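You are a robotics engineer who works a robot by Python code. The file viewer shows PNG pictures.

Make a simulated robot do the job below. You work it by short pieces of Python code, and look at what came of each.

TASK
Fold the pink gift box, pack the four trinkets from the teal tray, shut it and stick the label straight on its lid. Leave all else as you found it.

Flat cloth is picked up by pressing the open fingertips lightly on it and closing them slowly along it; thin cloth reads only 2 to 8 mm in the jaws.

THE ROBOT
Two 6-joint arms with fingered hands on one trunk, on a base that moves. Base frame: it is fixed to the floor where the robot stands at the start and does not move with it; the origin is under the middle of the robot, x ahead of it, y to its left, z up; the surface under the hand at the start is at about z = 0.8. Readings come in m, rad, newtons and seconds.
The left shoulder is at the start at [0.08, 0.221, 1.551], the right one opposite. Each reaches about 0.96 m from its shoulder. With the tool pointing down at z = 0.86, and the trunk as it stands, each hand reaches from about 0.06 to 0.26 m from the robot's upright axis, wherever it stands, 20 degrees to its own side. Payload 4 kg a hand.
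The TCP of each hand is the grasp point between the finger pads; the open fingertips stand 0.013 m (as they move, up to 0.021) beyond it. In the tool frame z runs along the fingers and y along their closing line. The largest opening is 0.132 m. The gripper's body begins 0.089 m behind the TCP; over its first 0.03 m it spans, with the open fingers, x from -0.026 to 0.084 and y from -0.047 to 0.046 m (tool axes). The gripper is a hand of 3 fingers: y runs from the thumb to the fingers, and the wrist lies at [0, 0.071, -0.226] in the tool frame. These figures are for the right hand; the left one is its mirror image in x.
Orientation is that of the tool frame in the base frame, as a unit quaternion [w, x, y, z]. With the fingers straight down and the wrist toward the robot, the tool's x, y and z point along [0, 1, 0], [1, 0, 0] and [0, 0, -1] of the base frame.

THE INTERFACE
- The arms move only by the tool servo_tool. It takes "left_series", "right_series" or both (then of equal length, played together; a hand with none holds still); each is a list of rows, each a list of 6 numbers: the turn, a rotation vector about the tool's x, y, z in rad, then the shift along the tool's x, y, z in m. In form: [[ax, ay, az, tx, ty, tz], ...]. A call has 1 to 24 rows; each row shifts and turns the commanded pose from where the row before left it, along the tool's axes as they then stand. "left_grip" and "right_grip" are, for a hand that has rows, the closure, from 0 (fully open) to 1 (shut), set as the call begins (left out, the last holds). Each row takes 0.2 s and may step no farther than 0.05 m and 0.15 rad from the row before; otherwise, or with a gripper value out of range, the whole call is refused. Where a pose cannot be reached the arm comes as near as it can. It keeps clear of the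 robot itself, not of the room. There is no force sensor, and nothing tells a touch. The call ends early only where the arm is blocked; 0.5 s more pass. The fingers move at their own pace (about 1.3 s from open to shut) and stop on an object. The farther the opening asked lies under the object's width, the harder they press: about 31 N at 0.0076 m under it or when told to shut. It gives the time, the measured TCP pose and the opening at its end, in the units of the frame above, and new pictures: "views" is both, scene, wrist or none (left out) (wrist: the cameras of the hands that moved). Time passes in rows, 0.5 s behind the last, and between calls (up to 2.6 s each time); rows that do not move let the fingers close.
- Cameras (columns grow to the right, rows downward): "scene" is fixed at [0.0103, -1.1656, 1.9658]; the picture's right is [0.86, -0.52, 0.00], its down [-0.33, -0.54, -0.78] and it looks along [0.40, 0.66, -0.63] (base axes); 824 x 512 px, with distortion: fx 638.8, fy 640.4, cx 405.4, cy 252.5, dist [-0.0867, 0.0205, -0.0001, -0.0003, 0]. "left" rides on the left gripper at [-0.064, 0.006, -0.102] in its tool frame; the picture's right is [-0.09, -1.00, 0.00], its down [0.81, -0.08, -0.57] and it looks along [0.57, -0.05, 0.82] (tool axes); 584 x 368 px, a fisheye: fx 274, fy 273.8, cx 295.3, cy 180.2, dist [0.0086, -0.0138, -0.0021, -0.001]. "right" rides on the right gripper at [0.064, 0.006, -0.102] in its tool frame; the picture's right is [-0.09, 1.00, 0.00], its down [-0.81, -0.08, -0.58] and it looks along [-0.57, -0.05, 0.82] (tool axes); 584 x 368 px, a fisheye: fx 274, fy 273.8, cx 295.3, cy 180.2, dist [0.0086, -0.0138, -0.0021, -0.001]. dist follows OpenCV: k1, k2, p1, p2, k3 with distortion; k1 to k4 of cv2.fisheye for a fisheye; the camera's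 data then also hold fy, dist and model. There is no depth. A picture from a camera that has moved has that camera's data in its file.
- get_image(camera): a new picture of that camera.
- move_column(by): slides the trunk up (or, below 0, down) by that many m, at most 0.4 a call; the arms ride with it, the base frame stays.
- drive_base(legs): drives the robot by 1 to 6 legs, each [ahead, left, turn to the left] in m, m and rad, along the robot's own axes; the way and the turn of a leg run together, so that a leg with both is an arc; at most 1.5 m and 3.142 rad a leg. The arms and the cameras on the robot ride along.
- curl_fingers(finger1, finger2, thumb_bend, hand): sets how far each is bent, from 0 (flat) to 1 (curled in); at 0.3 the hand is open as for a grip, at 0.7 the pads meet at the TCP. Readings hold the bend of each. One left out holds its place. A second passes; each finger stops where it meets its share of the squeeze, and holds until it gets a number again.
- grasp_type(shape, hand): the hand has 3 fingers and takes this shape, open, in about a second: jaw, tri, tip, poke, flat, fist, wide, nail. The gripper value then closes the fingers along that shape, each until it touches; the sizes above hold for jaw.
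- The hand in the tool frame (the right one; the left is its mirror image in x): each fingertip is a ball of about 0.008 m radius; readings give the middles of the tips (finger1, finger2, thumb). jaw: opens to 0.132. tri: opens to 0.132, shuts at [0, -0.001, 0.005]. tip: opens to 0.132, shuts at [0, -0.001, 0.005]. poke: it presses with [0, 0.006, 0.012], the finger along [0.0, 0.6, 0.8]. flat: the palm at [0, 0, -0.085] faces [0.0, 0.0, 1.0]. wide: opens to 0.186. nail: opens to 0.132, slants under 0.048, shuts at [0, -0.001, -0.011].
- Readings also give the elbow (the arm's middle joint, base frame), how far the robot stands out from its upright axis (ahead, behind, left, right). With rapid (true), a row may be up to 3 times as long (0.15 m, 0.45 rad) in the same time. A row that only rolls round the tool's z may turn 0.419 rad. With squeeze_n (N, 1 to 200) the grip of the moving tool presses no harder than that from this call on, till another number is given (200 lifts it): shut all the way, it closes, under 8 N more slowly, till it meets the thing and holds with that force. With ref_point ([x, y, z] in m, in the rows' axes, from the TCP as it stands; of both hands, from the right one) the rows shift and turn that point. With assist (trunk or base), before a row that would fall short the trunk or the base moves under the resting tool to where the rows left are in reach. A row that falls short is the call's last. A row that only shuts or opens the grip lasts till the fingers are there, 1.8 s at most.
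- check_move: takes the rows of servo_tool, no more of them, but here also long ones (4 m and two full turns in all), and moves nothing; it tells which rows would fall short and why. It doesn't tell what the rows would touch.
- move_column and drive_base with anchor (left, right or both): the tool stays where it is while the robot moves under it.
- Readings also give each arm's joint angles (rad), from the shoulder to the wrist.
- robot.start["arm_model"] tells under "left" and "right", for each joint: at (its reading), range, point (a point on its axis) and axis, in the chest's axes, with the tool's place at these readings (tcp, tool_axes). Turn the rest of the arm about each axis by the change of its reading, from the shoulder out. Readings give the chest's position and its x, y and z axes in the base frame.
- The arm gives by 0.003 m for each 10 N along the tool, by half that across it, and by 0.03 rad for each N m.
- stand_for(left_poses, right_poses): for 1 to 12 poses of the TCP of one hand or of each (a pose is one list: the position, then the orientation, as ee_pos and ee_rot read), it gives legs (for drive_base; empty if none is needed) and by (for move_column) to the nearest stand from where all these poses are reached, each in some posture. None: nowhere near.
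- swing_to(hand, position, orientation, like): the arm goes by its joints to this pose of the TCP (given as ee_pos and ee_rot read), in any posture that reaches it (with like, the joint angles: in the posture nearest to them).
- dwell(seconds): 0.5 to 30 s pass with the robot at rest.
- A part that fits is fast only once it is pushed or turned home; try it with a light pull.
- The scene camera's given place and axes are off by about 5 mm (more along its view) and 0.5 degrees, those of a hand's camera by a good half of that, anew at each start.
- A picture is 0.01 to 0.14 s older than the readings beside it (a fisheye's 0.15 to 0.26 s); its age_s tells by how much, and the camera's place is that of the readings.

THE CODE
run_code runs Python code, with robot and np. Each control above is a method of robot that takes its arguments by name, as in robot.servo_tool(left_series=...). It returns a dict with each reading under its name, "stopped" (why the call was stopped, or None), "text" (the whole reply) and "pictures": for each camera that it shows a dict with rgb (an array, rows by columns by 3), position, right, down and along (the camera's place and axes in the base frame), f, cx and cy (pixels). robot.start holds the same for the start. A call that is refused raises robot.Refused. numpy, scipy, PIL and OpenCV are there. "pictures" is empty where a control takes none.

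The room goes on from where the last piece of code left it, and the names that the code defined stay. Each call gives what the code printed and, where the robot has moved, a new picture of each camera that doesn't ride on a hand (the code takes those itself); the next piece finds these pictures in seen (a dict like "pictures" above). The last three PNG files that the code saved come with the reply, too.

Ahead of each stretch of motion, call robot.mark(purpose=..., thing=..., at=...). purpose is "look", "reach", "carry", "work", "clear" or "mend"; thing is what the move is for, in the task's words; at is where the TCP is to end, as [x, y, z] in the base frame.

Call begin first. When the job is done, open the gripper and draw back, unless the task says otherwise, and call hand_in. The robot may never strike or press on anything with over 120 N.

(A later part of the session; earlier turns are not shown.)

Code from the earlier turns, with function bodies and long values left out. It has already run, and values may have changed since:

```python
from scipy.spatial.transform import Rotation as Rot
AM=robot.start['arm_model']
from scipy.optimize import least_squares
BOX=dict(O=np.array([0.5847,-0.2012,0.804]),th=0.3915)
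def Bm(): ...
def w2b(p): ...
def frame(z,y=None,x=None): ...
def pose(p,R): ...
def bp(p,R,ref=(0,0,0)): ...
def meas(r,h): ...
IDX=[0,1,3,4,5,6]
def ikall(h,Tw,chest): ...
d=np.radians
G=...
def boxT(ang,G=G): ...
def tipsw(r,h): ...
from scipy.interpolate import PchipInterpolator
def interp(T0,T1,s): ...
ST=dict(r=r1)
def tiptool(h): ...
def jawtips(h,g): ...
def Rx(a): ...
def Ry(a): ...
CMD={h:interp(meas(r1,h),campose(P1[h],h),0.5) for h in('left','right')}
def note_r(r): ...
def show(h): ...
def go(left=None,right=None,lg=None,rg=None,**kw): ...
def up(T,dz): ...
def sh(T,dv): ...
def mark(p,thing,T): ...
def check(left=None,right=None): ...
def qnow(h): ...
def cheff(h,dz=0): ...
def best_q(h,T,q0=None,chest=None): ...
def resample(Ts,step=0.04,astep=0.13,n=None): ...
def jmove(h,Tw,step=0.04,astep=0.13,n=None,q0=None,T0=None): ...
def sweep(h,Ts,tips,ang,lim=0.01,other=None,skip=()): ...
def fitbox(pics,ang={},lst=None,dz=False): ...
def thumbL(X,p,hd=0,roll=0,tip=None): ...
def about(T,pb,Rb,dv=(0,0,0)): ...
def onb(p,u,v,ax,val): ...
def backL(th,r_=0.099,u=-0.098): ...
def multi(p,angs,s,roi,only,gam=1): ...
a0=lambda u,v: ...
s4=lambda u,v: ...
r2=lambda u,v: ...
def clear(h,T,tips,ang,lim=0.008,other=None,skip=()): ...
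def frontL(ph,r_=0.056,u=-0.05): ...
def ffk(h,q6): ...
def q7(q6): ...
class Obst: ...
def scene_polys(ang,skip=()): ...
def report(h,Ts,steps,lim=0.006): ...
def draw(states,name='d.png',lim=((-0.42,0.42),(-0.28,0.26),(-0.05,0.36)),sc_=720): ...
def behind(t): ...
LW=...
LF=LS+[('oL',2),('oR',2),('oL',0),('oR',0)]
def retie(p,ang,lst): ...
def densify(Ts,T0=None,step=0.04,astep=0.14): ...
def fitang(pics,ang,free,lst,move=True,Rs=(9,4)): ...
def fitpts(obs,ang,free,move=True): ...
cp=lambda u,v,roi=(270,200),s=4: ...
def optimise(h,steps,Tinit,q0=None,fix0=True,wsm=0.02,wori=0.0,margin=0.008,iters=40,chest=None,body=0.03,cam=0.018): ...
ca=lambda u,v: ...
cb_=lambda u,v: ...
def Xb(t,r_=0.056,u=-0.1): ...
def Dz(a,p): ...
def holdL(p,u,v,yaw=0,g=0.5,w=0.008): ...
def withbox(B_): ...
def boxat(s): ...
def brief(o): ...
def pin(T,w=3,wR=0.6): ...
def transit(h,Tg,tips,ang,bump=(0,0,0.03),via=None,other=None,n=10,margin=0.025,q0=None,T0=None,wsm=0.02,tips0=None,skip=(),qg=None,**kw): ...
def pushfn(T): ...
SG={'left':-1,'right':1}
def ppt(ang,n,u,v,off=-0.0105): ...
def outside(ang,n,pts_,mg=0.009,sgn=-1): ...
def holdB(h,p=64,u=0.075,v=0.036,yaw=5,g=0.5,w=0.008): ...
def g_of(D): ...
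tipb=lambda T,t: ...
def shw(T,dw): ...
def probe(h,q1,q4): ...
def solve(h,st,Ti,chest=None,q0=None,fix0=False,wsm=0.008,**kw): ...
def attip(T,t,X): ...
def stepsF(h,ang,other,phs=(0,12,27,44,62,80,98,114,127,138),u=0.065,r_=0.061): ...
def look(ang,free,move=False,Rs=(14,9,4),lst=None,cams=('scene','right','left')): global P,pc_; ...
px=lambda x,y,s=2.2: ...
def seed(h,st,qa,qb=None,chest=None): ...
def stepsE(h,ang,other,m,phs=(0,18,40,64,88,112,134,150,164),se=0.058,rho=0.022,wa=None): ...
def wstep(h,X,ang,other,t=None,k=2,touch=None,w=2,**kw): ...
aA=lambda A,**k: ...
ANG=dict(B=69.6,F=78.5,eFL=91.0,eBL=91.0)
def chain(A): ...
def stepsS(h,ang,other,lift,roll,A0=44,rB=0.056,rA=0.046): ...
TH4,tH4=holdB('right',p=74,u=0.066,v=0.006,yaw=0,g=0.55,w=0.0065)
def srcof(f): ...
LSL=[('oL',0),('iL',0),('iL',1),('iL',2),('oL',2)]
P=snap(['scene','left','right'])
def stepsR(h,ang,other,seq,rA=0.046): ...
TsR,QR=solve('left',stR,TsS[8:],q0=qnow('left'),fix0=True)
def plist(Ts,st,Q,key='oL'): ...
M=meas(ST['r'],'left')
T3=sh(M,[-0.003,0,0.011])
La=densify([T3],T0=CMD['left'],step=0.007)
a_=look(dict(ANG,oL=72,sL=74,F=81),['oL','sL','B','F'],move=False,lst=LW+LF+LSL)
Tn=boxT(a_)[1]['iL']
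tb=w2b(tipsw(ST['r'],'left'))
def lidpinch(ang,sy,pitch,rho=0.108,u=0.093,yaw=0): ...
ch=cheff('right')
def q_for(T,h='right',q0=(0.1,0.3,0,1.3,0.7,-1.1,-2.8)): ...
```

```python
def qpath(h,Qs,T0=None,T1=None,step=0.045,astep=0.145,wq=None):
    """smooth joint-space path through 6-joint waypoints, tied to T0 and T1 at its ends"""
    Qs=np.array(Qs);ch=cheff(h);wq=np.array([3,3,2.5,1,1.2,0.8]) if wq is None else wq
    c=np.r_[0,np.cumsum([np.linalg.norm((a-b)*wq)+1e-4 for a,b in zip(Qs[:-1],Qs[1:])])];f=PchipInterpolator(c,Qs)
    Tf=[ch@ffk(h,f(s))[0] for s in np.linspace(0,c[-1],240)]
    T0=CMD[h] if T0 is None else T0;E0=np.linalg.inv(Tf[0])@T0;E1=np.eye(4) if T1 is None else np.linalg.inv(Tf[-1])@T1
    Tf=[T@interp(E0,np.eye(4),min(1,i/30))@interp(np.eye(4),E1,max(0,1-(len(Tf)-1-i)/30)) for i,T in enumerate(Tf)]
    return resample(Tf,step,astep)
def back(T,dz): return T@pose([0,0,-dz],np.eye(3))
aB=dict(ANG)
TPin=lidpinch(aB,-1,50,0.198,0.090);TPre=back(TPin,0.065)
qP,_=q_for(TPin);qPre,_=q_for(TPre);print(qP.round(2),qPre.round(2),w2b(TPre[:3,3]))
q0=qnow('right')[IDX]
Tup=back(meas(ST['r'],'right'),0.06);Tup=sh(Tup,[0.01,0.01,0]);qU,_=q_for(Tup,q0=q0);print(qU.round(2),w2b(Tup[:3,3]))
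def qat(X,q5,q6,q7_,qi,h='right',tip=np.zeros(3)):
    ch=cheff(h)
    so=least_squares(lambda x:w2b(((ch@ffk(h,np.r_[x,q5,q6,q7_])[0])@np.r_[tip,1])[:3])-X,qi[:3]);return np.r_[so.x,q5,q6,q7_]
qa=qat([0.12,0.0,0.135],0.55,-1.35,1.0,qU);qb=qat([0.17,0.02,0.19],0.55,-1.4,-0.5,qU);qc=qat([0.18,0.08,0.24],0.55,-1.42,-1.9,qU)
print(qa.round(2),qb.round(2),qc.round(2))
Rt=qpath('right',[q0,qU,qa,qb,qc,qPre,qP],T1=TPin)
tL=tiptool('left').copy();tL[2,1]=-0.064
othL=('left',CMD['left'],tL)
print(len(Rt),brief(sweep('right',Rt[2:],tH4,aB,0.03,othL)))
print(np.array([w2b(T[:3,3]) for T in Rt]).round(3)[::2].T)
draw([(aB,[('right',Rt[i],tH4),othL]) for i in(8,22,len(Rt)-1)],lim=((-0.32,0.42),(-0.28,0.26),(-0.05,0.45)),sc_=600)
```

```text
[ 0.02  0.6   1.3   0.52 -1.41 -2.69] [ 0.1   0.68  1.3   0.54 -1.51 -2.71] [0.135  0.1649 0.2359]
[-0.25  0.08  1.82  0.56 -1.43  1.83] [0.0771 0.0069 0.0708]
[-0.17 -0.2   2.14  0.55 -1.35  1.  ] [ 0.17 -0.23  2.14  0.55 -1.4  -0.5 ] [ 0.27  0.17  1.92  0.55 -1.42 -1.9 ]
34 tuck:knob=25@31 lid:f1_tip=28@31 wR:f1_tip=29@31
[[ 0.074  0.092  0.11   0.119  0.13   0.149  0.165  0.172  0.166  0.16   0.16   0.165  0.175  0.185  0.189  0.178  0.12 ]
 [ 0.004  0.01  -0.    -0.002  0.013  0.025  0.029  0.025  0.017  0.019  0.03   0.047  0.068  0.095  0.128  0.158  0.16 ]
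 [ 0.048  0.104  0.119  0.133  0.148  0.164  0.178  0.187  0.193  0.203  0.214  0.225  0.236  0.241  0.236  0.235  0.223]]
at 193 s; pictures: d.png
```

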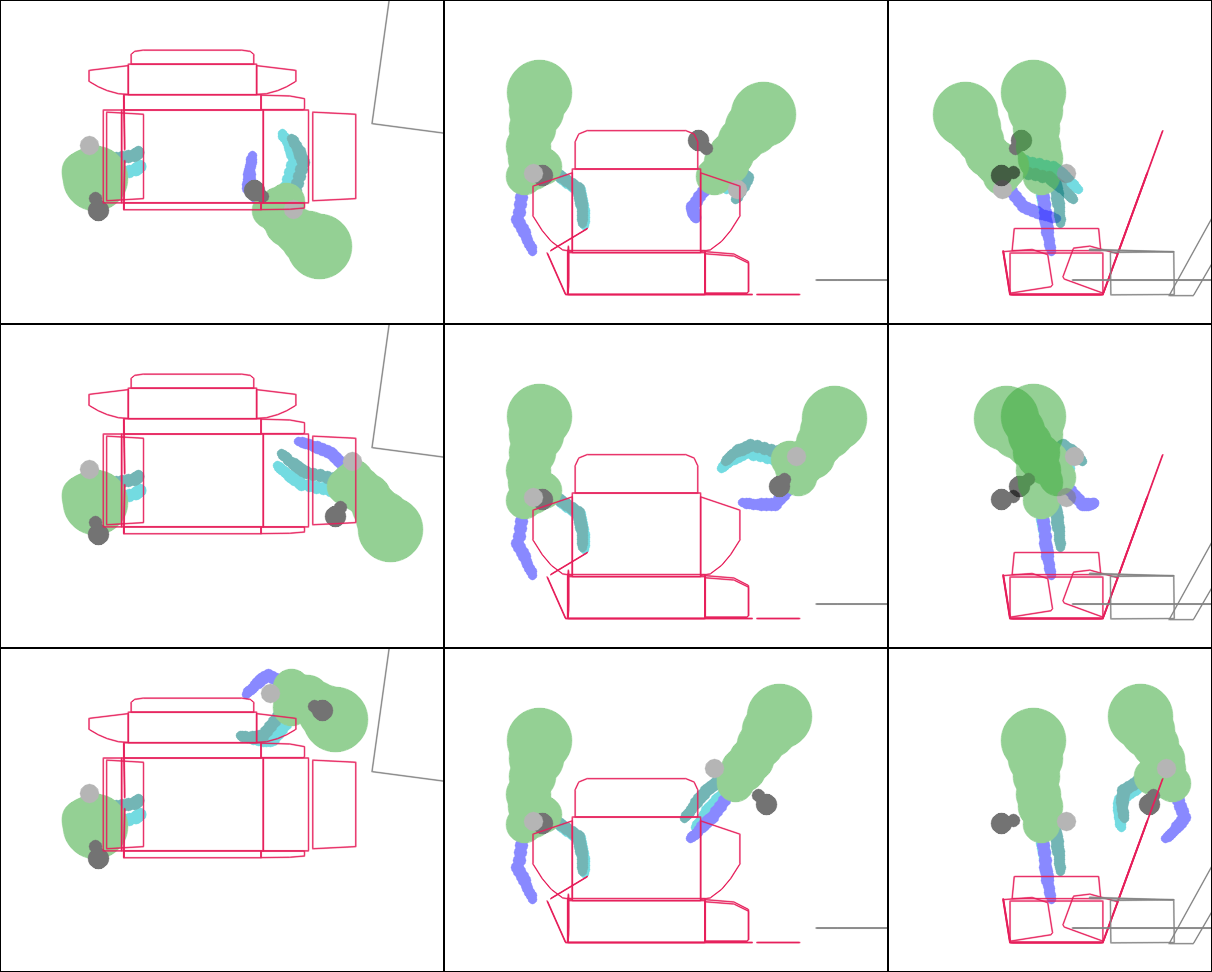

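```python
piv=w2b(tipsw(ST['r'],'left'))[:2].mean(0)
for th_ in(-16,-20,-24):
    T=about(CMD['left'],piv,Ry(th_));Tn=boxT(dict(ANG,oL=65))[1]['oL'];X=tipb(T,tL[2])
    print(th_,X.round(4),((X-Tn[:3,3])@Tn[:3,:3]).round(4),brief(clear('left',T,tL,dict(ANG,oL=65,sL=80),0.008)),q_for(T,'left',qnow('left'))[0].round(2))
TC0=about(CMD['left'],piv,Ry(-20))
La=[about(CMD['left'],piv,Ry(a)) for a in(-5,-10,-15,-20)]
check(left=La+[La[-1]]*20,right=Rt[:24])
```

```text
-16 [-0.1566 -0.0082  0.0499] [-0.1796 -0.0082 -0.0139] oL:th_tip=6@None iL:f1_tip=-2@None [ 0.04  0.15  1.76  0.08 -1.81 -1.52]
-20 [-0.1518 -0.0082  0.0453] [-0.1733 -0.0082 -0.0115] oL:th_tip=3@None iL:f1_tip=-2@None [ 0.07  0.15  1.73  0.15 -1.8  -1.53]
-24 [-0.1467 -0.0082  0.041 ] [-0.1673 -0.0082 -0.0086] oL:th_tip=1@None iL:f1_tip=-2@None [ 0.1   0.15  1.7   0.22 -1.78 -1.54]
every row is in reach
left fingertips at the last pose, as now bent (base frame): [[0.465, -0.104, 0.92], [0.488, -0.098, 0.923], [0.471, -0.057, 0.874]]
right fingertips at the last pose, as now bent (base frame): [[0.529, -0.331, 1.057], [0.548, -0.334, 1.071], [0.578, -0.365, 1.006]]
at 193 s; pictures: scene
```

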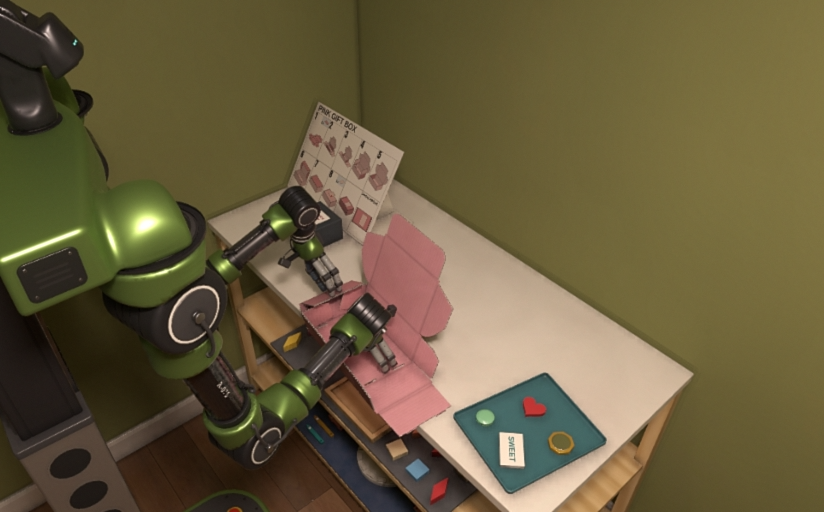

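```python
mark('mend','left side wall of the pink gift box',TC0)
r=robot.curl_fingers(thumb_bend=0.355,hand='left');note_r(r);show('left')
if tiptool('left')[2,1]<-0.06:
    mark('reach','lid of the pink gift box, to hold the back wall upright',TPin)
    r=go(left=La,right=Rt)
    a_=look(dict(ANG,oL=67,sL=78),['oL','sL','B','F'],move=True,lst=LW+LF+LSL)
```

```text
left t 194.4 tcp [-0.1182 -0.0078  0.1058] err mm [-0.4 -1.8  0.7] deg [ 0.3 -0.   0.3] gap 0.0845 q [-0.09  0.16  1.82 -0.22 -1.88 -1.5 ] 
   tips tool [[-11.8, 32.2, 5.7], [12.4, 32.1, 4.6], [0.7, -67.4, 3.7]] box [[-86.0, -17.2, 114.7], [-89.3, 6.5, 118.5], [-175.8, -9.4, 70.6]]
left t 203.4 tcp [-0.1124 -0.006   0.0929] err mm [-0.3  0.  -2.6] deg [ 0.4 -0.2  0.2] gap 0.0843 q [ 0.07  0.14  1.74  0.16 -1.8  -1.53] 
   tips tool [[-11.8, 32.2, 5.7], [12.4, 32.1, 4.6], [0.7, -67.4, 3.7]] box [[-85.2, -15.5, 112.4], [-89.6, 8.2, 114.9], [-154.3, -7.3, 40.0]]
right t 203.4 tcp [0.0945 0.1509 0.1908] err mm [1.3 3.1 1.7] deg [-0.1  0.1  0.1] gap 0.0595 q [ 0.02  0.6   1.28  0.5  -1.4  -2.69] 
   tips tool [[12.0, 37.1, 5.3], [-12.4, 38.0, 4.6], [-0.4, -39.2, 3.6]] box [[100.4, 112.0, 192.5], [82.2, 116.7, 208.1], [91.8, 186.8, 175.0]]
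box [ 0.4833 -0.1842  0.8059] 3.87 {'B': 69.1, 'F': 83.7, 'eFL': 91.0, 'eBL': 91.0, 'oL': 66.5, 'sL': 76.9, 'iL': 4.0} [193, 115, 106]
at 203 s; pictures: scene, o.png, l.png
```

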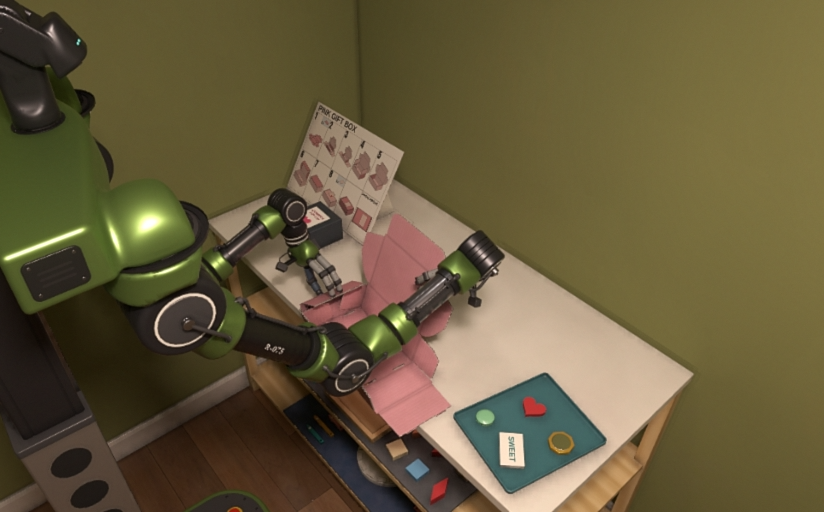

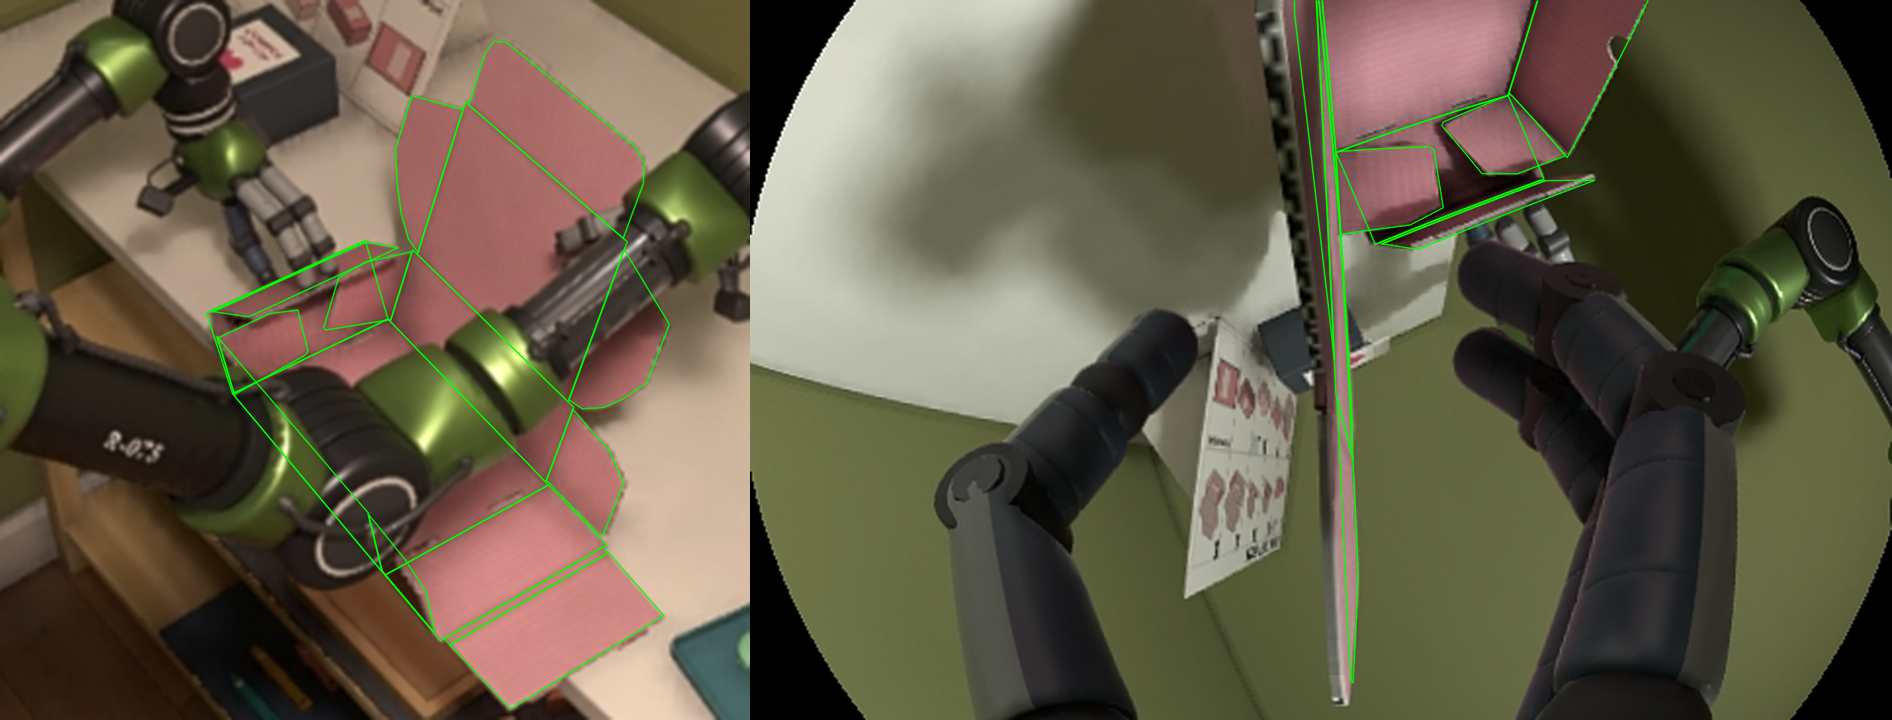

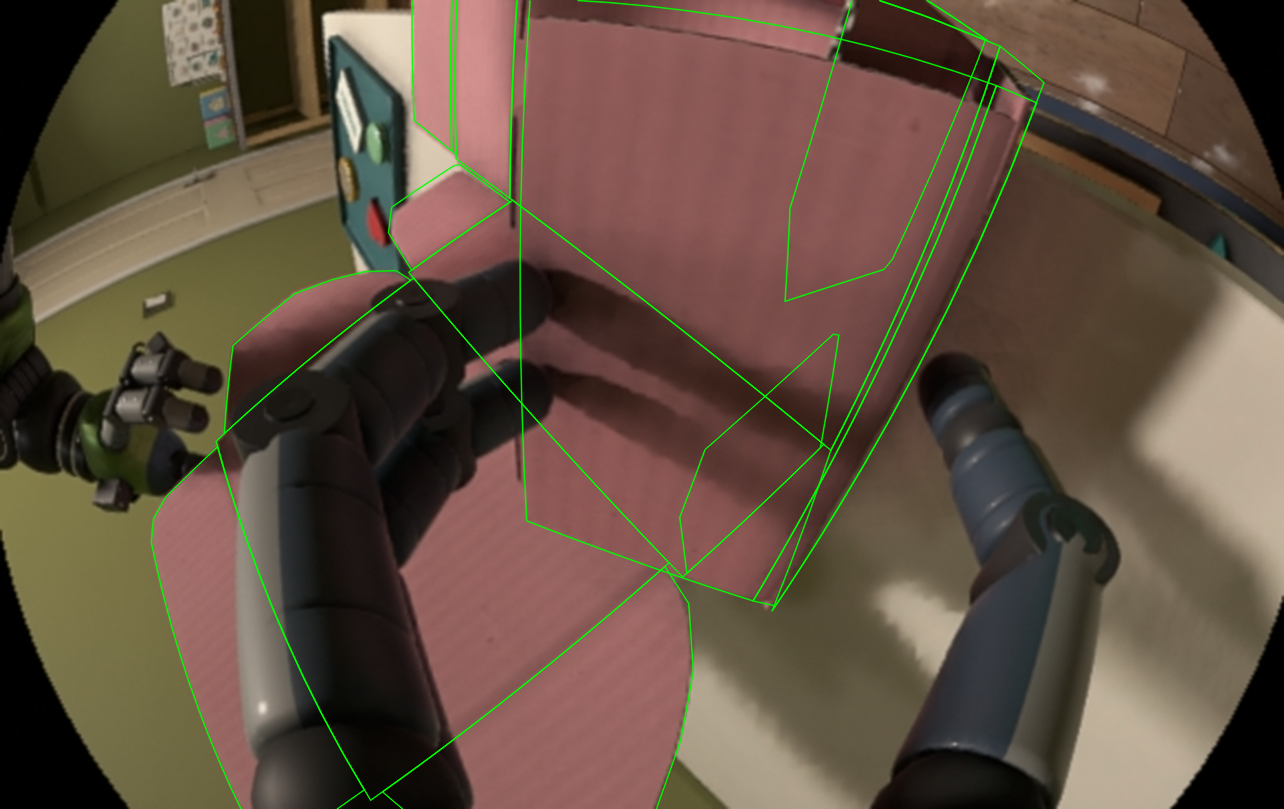

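```python
BOX['O']=np.array([0.4870,-0.1865,0.8059]);BOX['th']=d(4.0)
T0=CMD['right'].copy()
Ra=[sh(about(T0,[0,G['b'],-0.001],Rx(19.5*s)),[0,0,-0.0012*s]) for s in(0.12,0.3,0.52,0.73,0.9,1)]
check(right=Ra)
mark('work','back wall of the pink gift box',Ra[-1])
r=go(right=[T0],rg=1.0,squeeze_n=20)
r=go(right=Ra)
a_=look(dict(ANG,B=89,oL=67,sL=78,F=82),['oL','sL','B','F','lid'],move=True,lst=LW+LF+LSL)
show('left');show('right')
```

```text
every row is in reach
right fingertips at the last pose, as now bent (base frame): [[0.537, -0.284, 0.995], [0.536, -0.265, 1.011], [0.613, -0.27, 1.003]]
right t 206.3 tcp [0.095  0.1512 0.1905] err mm [1.  2.8 1.4] deg [-0.   0.2  0.1] gap 0.0009 q [ 0.02  0.6   1.28  0.5  -1.4  -2.69] 
   tips tool [[11.9, 7.2, 5.8], [-12.5, 7.3, 5.0], [0.2, -6.4, 2.9]] box [[100.4, 140.3, 181.6], [82.2, 145.8, 197.0], [93.2, 156.4, 186.1]]
right t 208.0 tcp [0.0951 0.0818 0.2026] err mm [1.2 0.9 1.8] deg [-0.2  0.1 -0. ] gap 0.0003 q [ 0.    0.26  1.82  0.49 -1.27 -2.76] 
   tips tool [[11.9, 7.2, 5.8], [-12.5, 7.3, 5.0], [0.2, -6.4, 2.9]] box [[100.5, 74.4, 190.6], [82.4, 74.5, 206.9], [93.4, 88.1, 200.2]]
box [ 0.4875 -0.1882  0.8059] 3.73 {'B': 88.6, 'F': 83.1, 'eFL': 91.0, 'eBL': 91.0, 'oL': 64.9, 'sL': 79.8, 'iL': 4.0, 'lid': 0.6} [180, 82, 79]
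left t 208.0 tcp [-0.113  -0.0069  0.093 ] err mm [-0.4 -0.2 -2.5] deg [ 0.4 -0.2  0.2] gap 0.0844 q [ 0.07  0.14  1.73  0.16 -1.79 -1.53] 
   tips tool [[-11.8, 32.2, 5.7], [12.4, 32.1, 4.6], [0.7, -67.4, 3.7]] box [[-85.8, -16.2, 112.5], [-90.3, 7.4, 115.0], [-155.0, -8.5, 40.1]]
right t 208.0 tcp [0.093  0.0819 0.2026] err mm [1.2 0.9 1.8] deg [-0.2  0.1 -0. ] gap 0.0003 q [ 0.    0.26  1.82  0.49 -1.27 -2.76] 
   tips tool [[11.9, 7.2, 5.8], [-12.5, 7.3, 5.0], [0.2, -6.4, 2.9]] box [[98.4, 74.5, 190.6], [80.2, 74.6, 206.9], [91.2, 88.2, 200.2]]
at 208 s; pictures: scene, o.png, l.png
```

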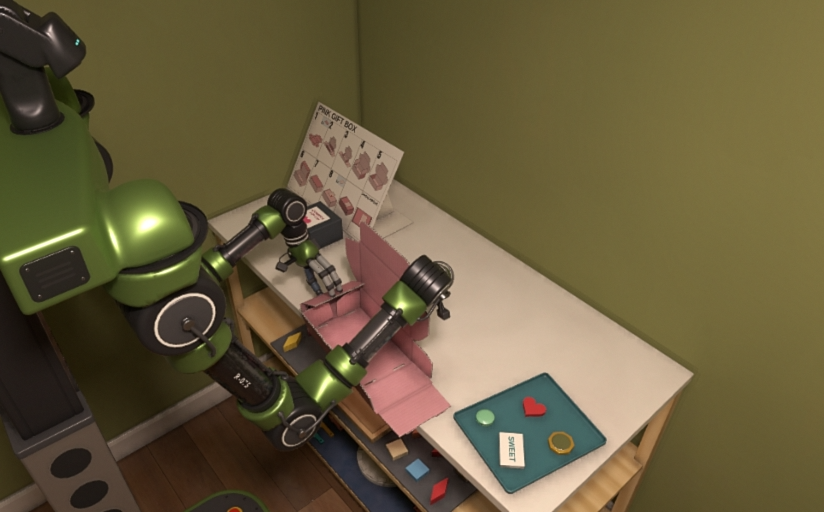

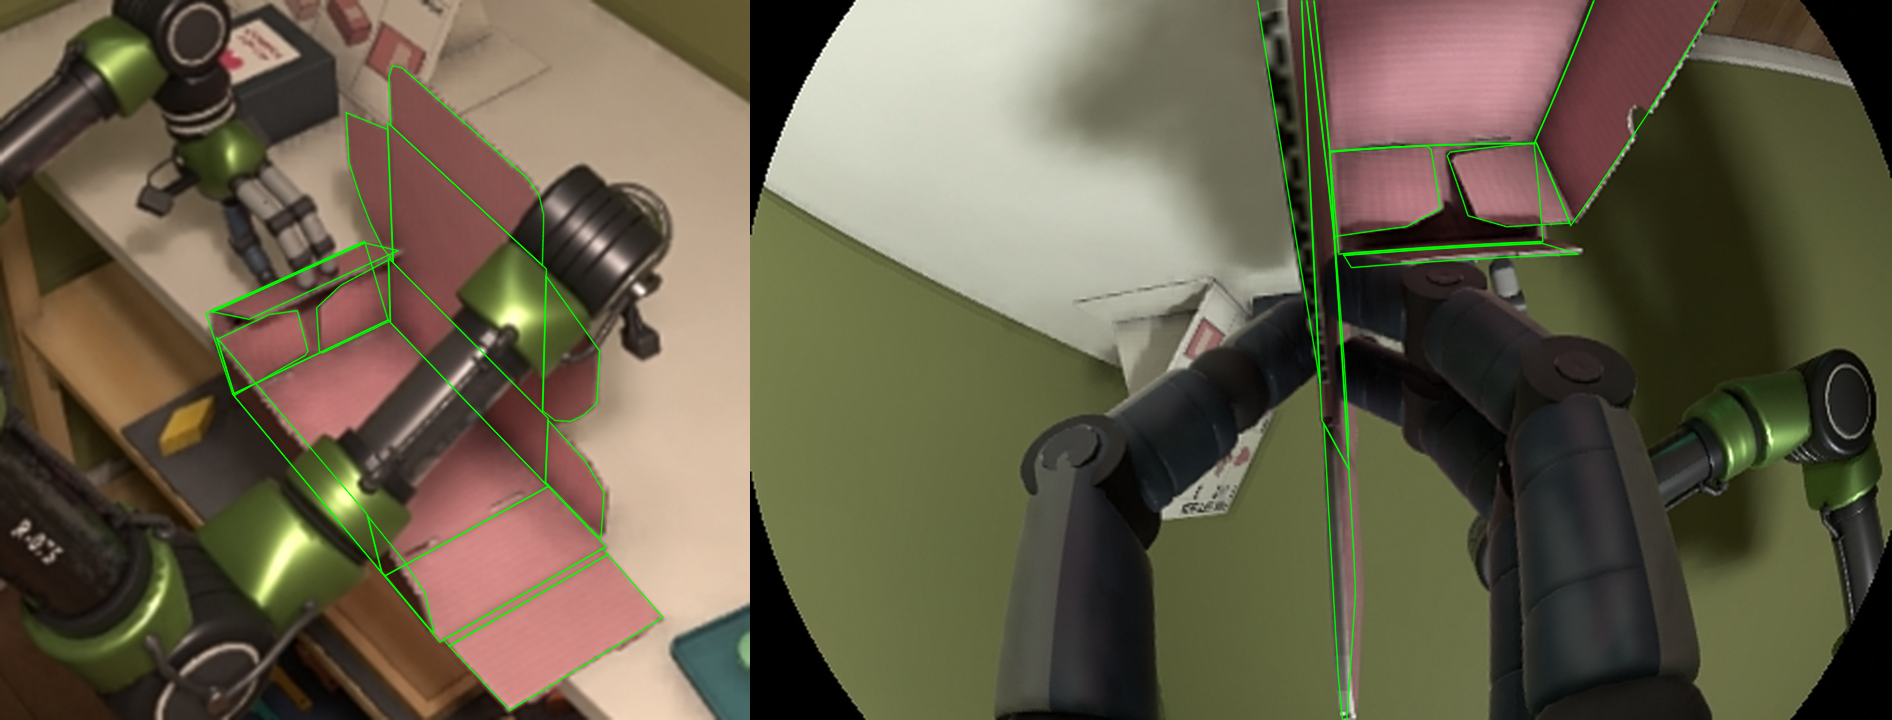

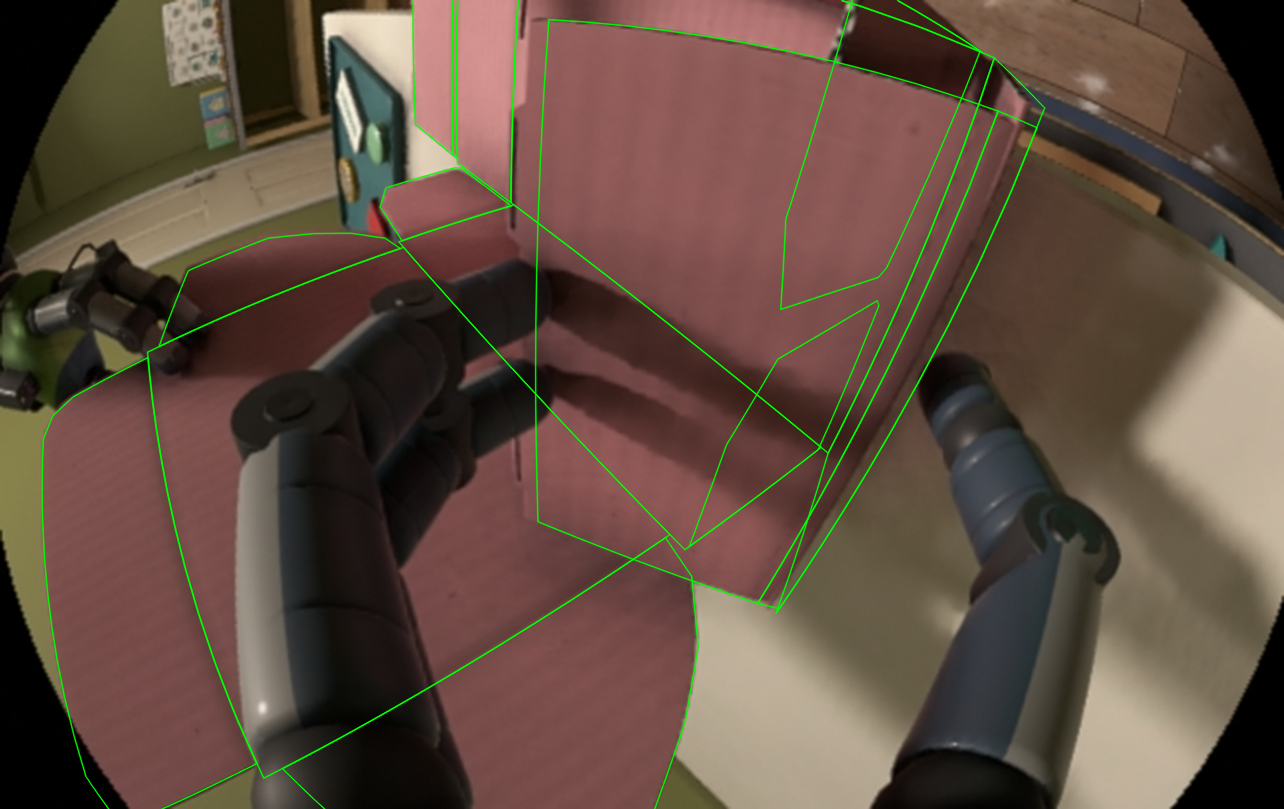

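```python
ANG.update(B=88.6,F=83,oL=66,sL=78)
BOX['O']=np.array([0.4872,-0.1875,0.8059]);BOX['th']=d(3.85)
othR=('right',CMD['right'],tiptool('right'))
def stepsR(h,ang,other,seq):
    s=SG[h];k=h[0].upper();st=[];o,sn,i_='o'+k,'s'+k,'i'+k
    for A,D,sig,rA,ut,wt in seq:
        t=jawtips(h,g_of(D));a=dict(ang);a[o]=sig;a[sn],a[i_]=chain(A)
        XB=np.array([s*ut,-0.004,wt]);Tn=boxT(a)[1][i_]
        def fn(T,Tn=Tn,t=t,s=s,A=A,rA=rA):
            loc=(t[:2]@T[:3,:3].T+T[:3,3]-Tn[:3,3])@Tn[:3,:3]
            return np.r_[(loc[:,2].max()+0.0105)*2,(loc[0,2]-loc[1,2])*(0.3+(A>130)*0.6),(loc[:,0].mean()*s-G['s2']-rA)*1.0,(loc[:,1].mean()+0.003)*0.3,(loc[0,0]-loc[1,0])*0.1]
        st.append(dict(tips=t,ang=a,other=other,D=D,A=A,goals=[(t[2],XB,np.array([1.5,0.2,0.25]))],fn=fn,touch={('th_tip',o):-0.001,('th_2',o):-0.001,('th_1',o):0.002,('th',i_):0.002,('f1_tip',i_):-0.001,('f2_tip',i_):-0.001,('f1_2',i_):-0.001,('f2_2',i_):-0.001,('f',o):0,('f1_tip','e'):0,('f2_tip','e'):0,('f1_2','e'):0,('f2_2','e'):0,('th_tip','e'):0,('th_2','e'):0}))
    return st
seqR=[(70,0.07,85,0.038,0.1335,0.049),(88,0.07,88,0.039,0.133,0.048),(104,0.07,89,0.040,0.134,0.046),(118,0.07,89,0.041,0.136,0.044),(138,0.054,89,0.041,0.1305,0.043),(158,0.04,89.5,0.040,0.1295,0.042),(180,0.027,90,0.038,0.1285,0.040)]
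stR=stepsR('left',ANG,othR,seqR)
TsR,QR=solve('left',stR,[CMD['left']]+TsR[2:],q0=qnow('left'),fix0=True)
plist(TsR,stR,QR)
print(w2b(CMD['left'][:3,3]),(Bm().T@CMD['left'][:3,:3]).T.round(2),w2b(TsR[0][:3,3]))
```

```text
cost 0.00001 goal err 0.0045 q end [-0.37  0.19  1.57 -0.75 -1.82 -1.39] margin 0.18 max turn 0.24
    oL:th_tip=2@5 iL:f1_tip=2@0 eFL:f1_tip=4@6 eBL:f2_tip=4@6
0 70 0.07 th [-134.   -7.   52.] f [-87. -14. 105.] [-90.  10. 105.] z [ 0.76  0.12 -0.64] y [0.64 0.07 0.77] q [ 0.09  0.17  1.65  0.18 -1.79 -1.55]
1 88 0.07 th [-133.   -4.   49.] f [-76. -15.  90.] [-77.   9.  90.] z [ 0.6   0.04 -0.8 ] y [0.8  0.01 0.6 ] q [-0.03  0.2   1.66 -0.05 -1.82 -1.58]
2 104 0.07 th [-134.   -3.   45.] f [-71. -15.  76.] [-71.   9.  76.] z [ 0.45  0.04 -0.89] y [0.89 0.   0.45] q [-0.13  0.2   1.66 -0.23 -1.83 -1.55]
3 118 0.07 th [-136.   -4.   42.] f [-70. -15.  65.] [-71.   9.  66.] z [ 0.34  0.07 -0.94] y [0.94 0.01 0.34] q [-0.19  0.19  1.66 -0.36 -1.83 -1.5 ]
4 138 0.054 th [-130.   -4.   42.] f [-77. -15.  51.] [-78.   9.  53.] z [ 0.2   0.1  -0.97] y [0.98 0.03 0.21] q [-0.27  0.19  1.64 -0.51 -1.83 -1.43]
5 158 0.04 th [-128.   -4.   40.] f [-87. -14.  41.] [-89.   9.  44.] z [ 0.08  0.12 -0.99] y [1.   0.04 0.08] q [-0.33  0.19  1.61 -0.64 -1.83 -1.38]
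6 180 0.027 th [-128.   -3.   39.] f [-101.  -15.   36.] [-101.    9.   39.] z [-0.03  0.12 -0.99] y [ 1.    0.   -0.03] q [-0.37  0.19  1.57 -0.75 -1.82 -1.39]
[-0.1119 -0.0063  0.0955] [[-0.15  0.99  0.07]
 [ 0.66  0.04  0.75]
 [ 0.73  0.16 -0.66]] [-0.1141 -0.0051  0.082 ]
at 208 s; pictures: none, as the robot has not moved
```

```python
La=[interp(CMD['left'],TsR[0],0.6),TsR[0]]+densify(TsR[1:3],T0=TsR[0],step=0.01,astep=0.075);print(len(La))
mark('work','left inner wall of the pink gift box',TsR[2])
r=go(left=La,lg=g_of(0.07));show('right')
a_=look(dict(ANG,oL=88,sL=100,iL=4),['oL','sL','B','F'],move=True,lst=LW+LF+LSL)
```

```text
9
left t 210.5 tcp [-0.104  -0.0035  0.065 ] err mm [ 0.2 -0.   0.2] deg [ 0.2 -0.4 -0. ] gap 0.0594 q [-0.13  0.2   1.66 -0.23 -1.83 -1.55] 
   tips tool [[-11.5, 45.5, 4.0], [12.0, 36.6, 4.9], [-0.3, -36.1, 4.6]] box [[-61.5, -14.8, 81.9], [-69.5, 8.7, 78.0], [-133.9, -3.6, 44.3]]
right t 210.5 tcp [0.0934 0.0821 0.2024] err mm [0.7 1.1 1.6] deg [-0.1  0.1  0.1] gap 0.0 q [ 0.    0.26  1.82  0.49 -1.27 -2.76] 
   tips tool [[11.9, 7.2, 5.8], [-12.5, 7.3, 5.0], [-0.2, -8.6, 3.7]] box [[98.8, 74.8, 190.4], [80.7, 74.8, 206.7], [90.8, 90.7, 199.6]]
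box [ 0.4882 -0.1814  0.8059] 3.85 {'B': 88.9, 'F': 87.5, 'eFL': 91.0, 'eBL': 91.0, 'oL': 80.6, 'sL': 97.2, 'iL': 4.0} [213, 94, 79]
at 211 s; pictures: scene, o.png, l.png
```

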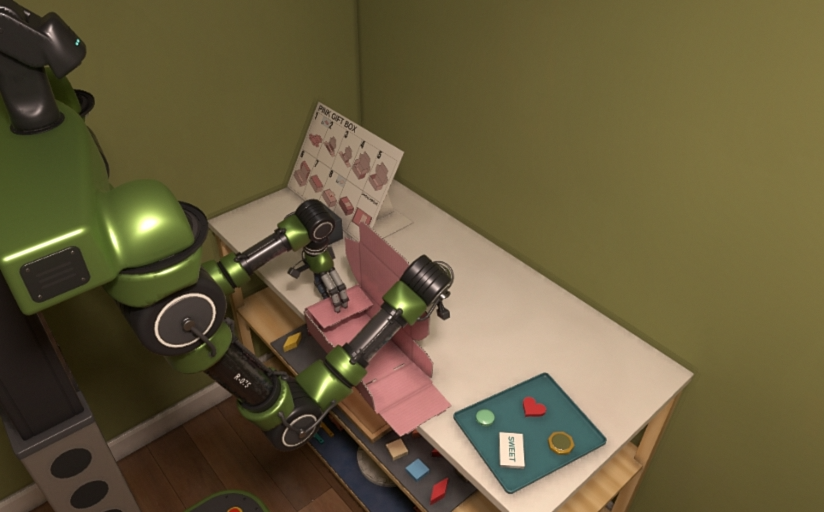

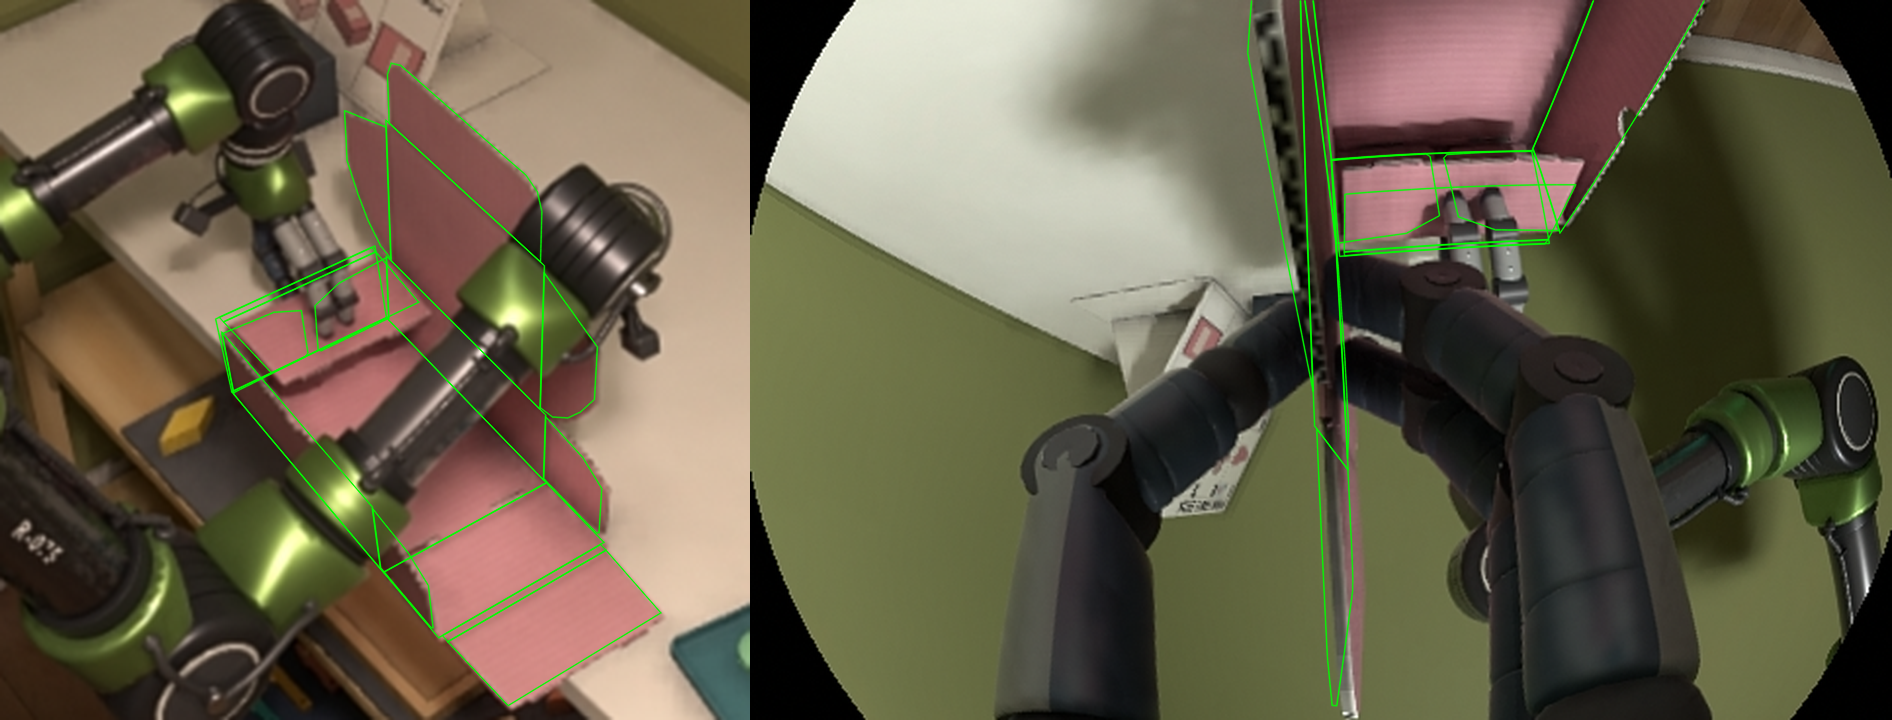

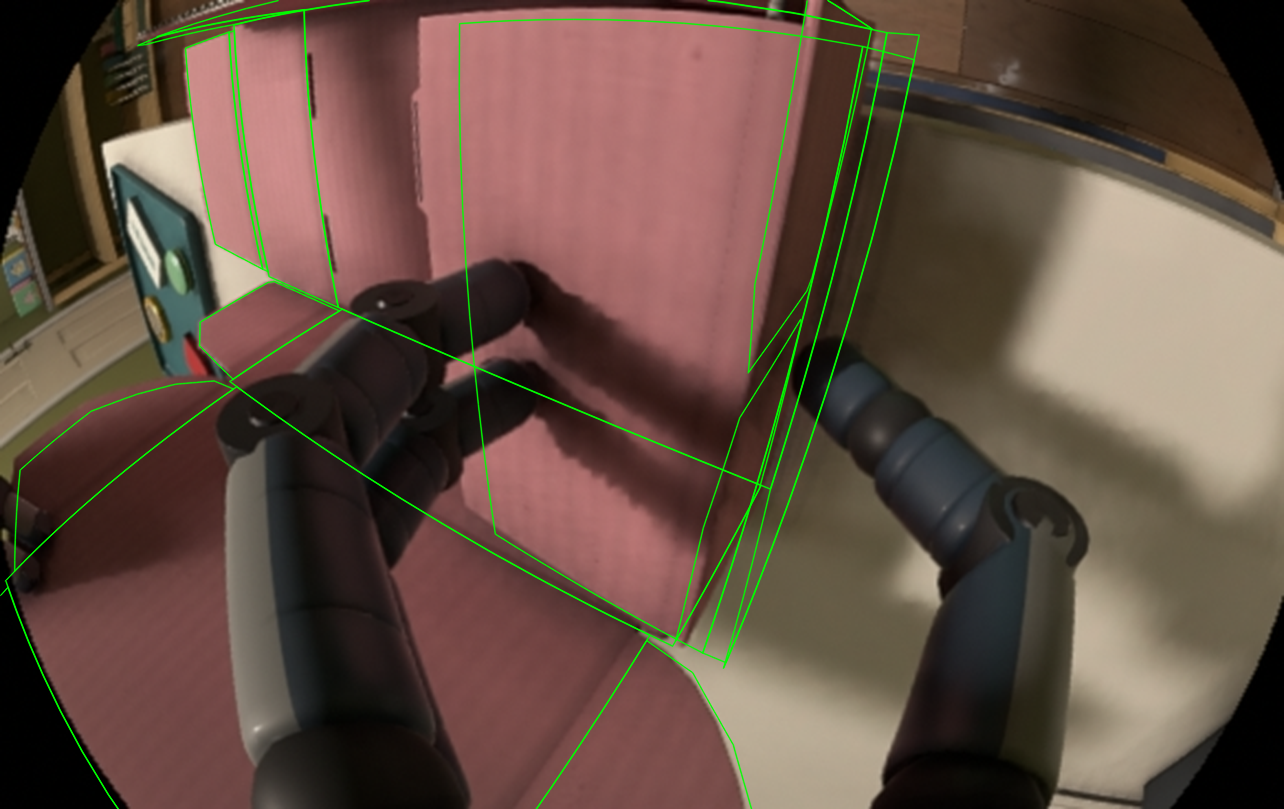

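```python
BOX['O']=np.array([0.4872,-0.1875,0.8059]);BOX['th']=d(3.85)
pl=P['left'];pr=P['right'];b=G['b']
pxr=lambda x,y:(np.array([x-750,y])+0.5)/(720/368)-0.5
obs=[(pl,'iL',(-G['ie'],-b+.007),px(420,17)),(pl,'iL',(-G['ie'],b-.007),px(464,506)),(pl,'oL',(-G['s1'],b),px(686,642)),(pr,'iL',(-G['ie'],-b+.007),pxr(1582,158)),(pr,'iL',(-G['ie'],b-.007),pxr(1344,168))]
a_=fitpts(obs,dict(ANG,oL=88,sL=100,iL=4),['oL','sL'],move=False)
a_=look(dict(a_,F=85),['oL','sL','B','F'],move=False,lst=LW+LF+LSL,Rs=(4,3))
```

```text
box [ 0.4872 -0.1875  0.8059] 3.85 {'B': 88.6, 'F': 83.0, 'eFL': 91.0, 'eBL': 91.0, 'oL': 87.6, 'sL': 94.6, 'iL': 4.0} res [2.3 1.9 6.9 4.3 3.9]
box [ 0.4872 -0.1875  0.8059] 3.85 {'B': 89.8, 'F': 87.3, 'eFL': 91.0, 'eBL': 91.0, 'oL': 88.7, 'sL': 92.0, 'iL': 4.0} [229, 118, 85]
at 211 s; pictures: o.png, l.png
```

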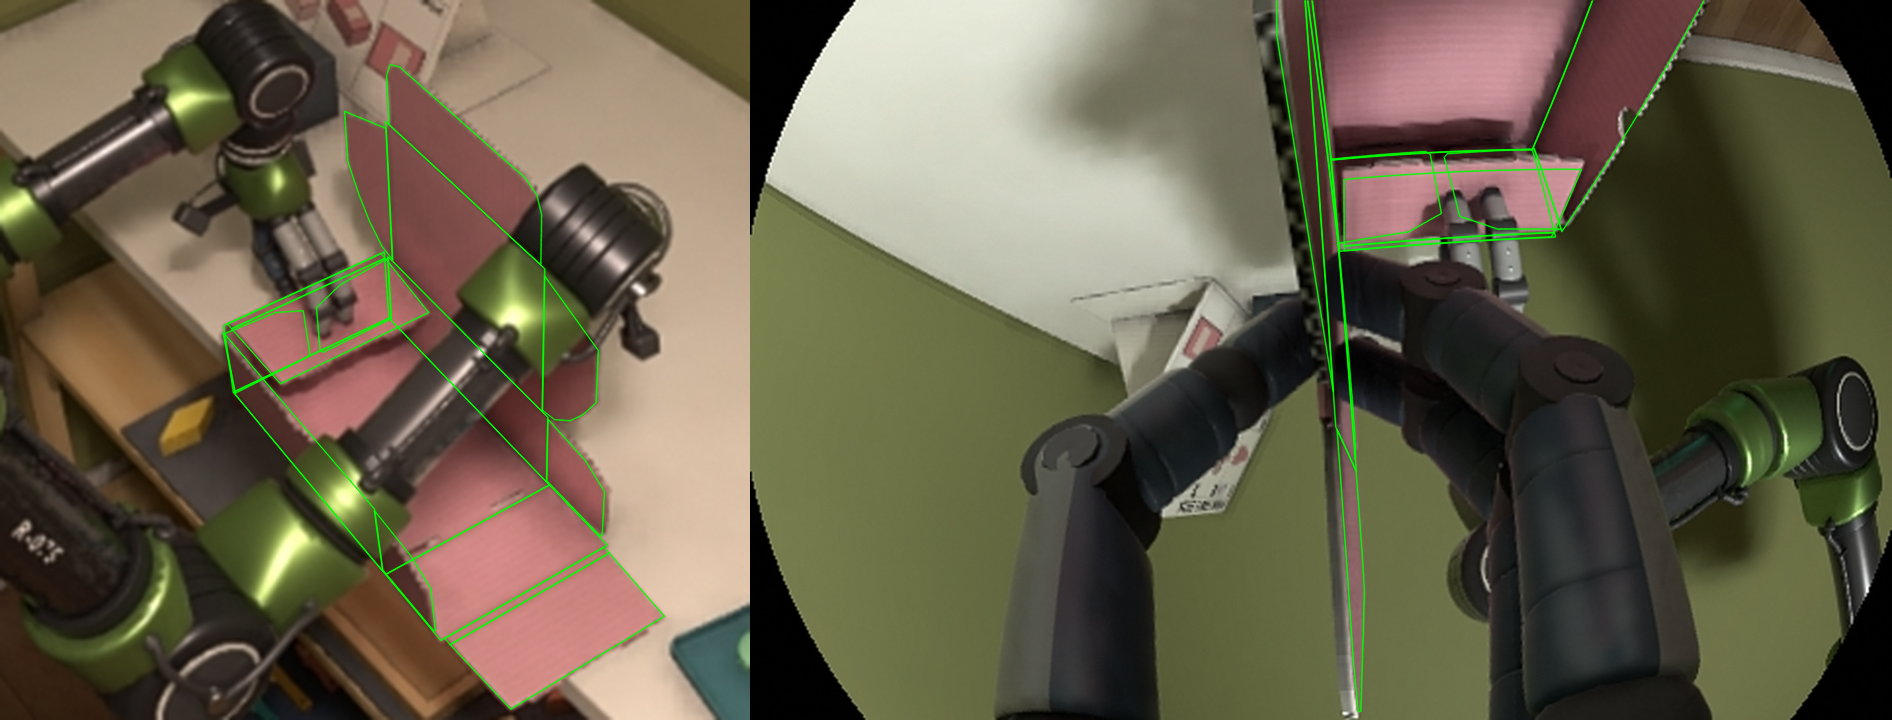

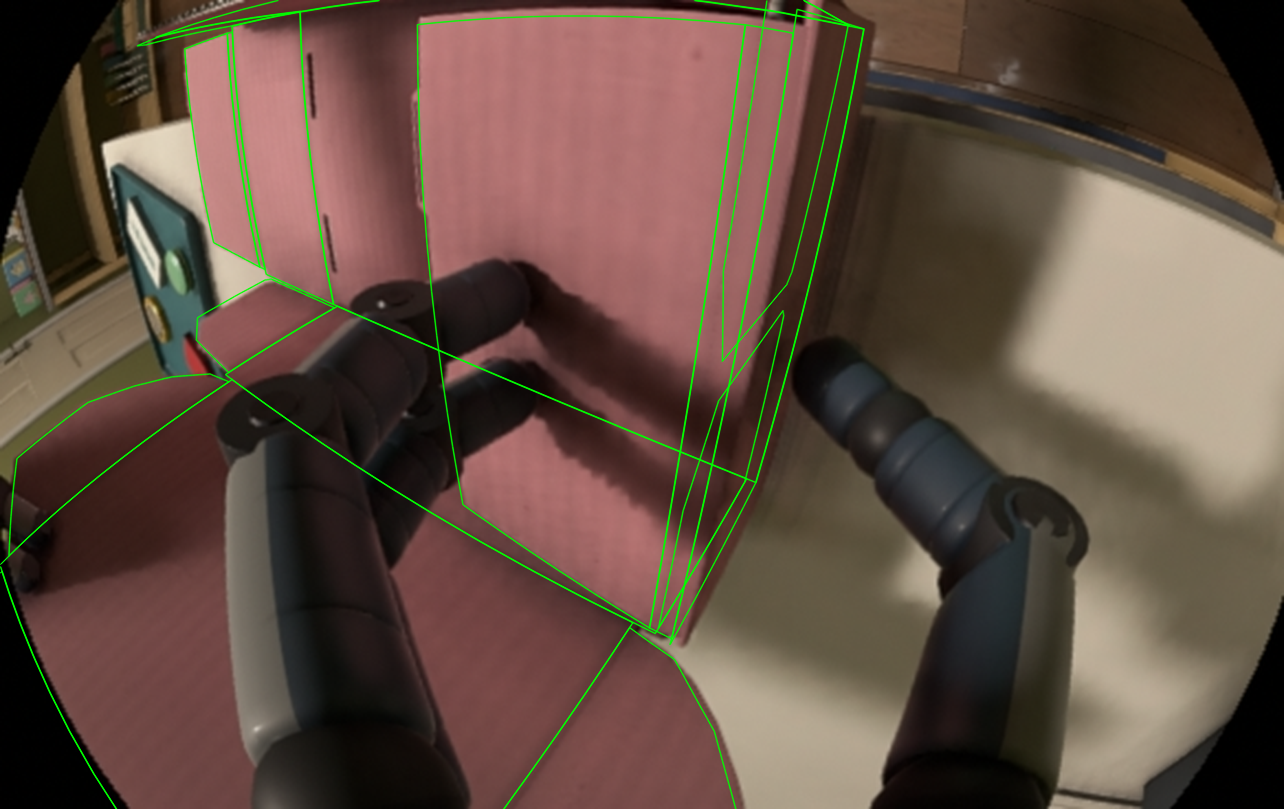

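```python
ANG.update(B=89.5,F=87)
mark('work','left inner wall of the pink gift box',TsR[5])
La=densify([TsR[3]],T0=CMD['left'],step=0.005,astep=0.05);print(len(La))
r=go(left=La)
e=lambda h:np.linalg.norm(meas(ST['r'],h)[:3,3]-CMD[h][:3,3])
if e('left')<0.007:
    La=densify([sh(TsR[4],[-0.002,0,0])],T0=CMD['left'],step=0.007,astep=0.06);print(len(La))
    r=go(left=La,lg=g_of(0.054));show('right')
a_=look(dict(ANG,oL=88,sL=97,iL=38),['oL','iL','B','F'],move=False,lst=LW+LF+LSL,Rs=(6,3))
```

```text
3
left t 212.2 tcp [-0.1046 -0.0049  0.0607] err mm [-0.2 -1.2  2.6] deg [-0.1 -0.5  0. ] gap 0.0525 q [-0.19  0.2   1.66 -0.35 -1.83 -1.5 ] 
   tips tool [[-12.8, 34.1, 4.7], [12.1, 35.0, 5.4], [-0.3, -36.1, 4.6]] box [[-70.6, -16.9, 67.6], [-70.3, 8.0, 68.7], [-136.7, -5.3, 43.6]]
3
left t 213.5 tcp [-0.1061 -0.003   0.0524] err mm [-0.1  0.8  0.9] deg [ 0.4 -0.1  0. ] gap 0.0396 q [-0.26  0.19  1.64 -0.51 -1.83 -1.44] 
   tips tool [[-11.6, 31.2, 4.4], [11.4, 29.2, 4.9], [0.6, -24.1, 2.8]] box [[-74.2, -13.3, 53.6], [-77.1, 9.6, 54.8], [-129.1, -2.7, 44.7]]
right t 213.5 tcp [0.0933 0.0824 0.2023] err mm [0.6 1.4 1.5] deg [-0.1  0.1  0.1] gap 0.0 q [ 0.    0.26  1.82  0.49 -1.27 -2.76] 
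   tips tool [[11.9, 7.2, 5.8], [-12.5, 7.3, 5.0], [-0.2, -8.6, 3.7]] box [[98.8, 75.1, 190.3], [80.6, 75.1, 206.6], [90.8, 91.0, 199.5]]
box [ 0.4872 -0.1875  0.8059] 3.85 {'B': 89.7, 'F': 87.6, 'eFL': 91.0, 'eBL': 91.0, 'oL': 90.3, 'sL': 97.0, 'iL': 27.5} [232, 117, 47]
at 214 s; pictures: scene, o.png, l.png
```

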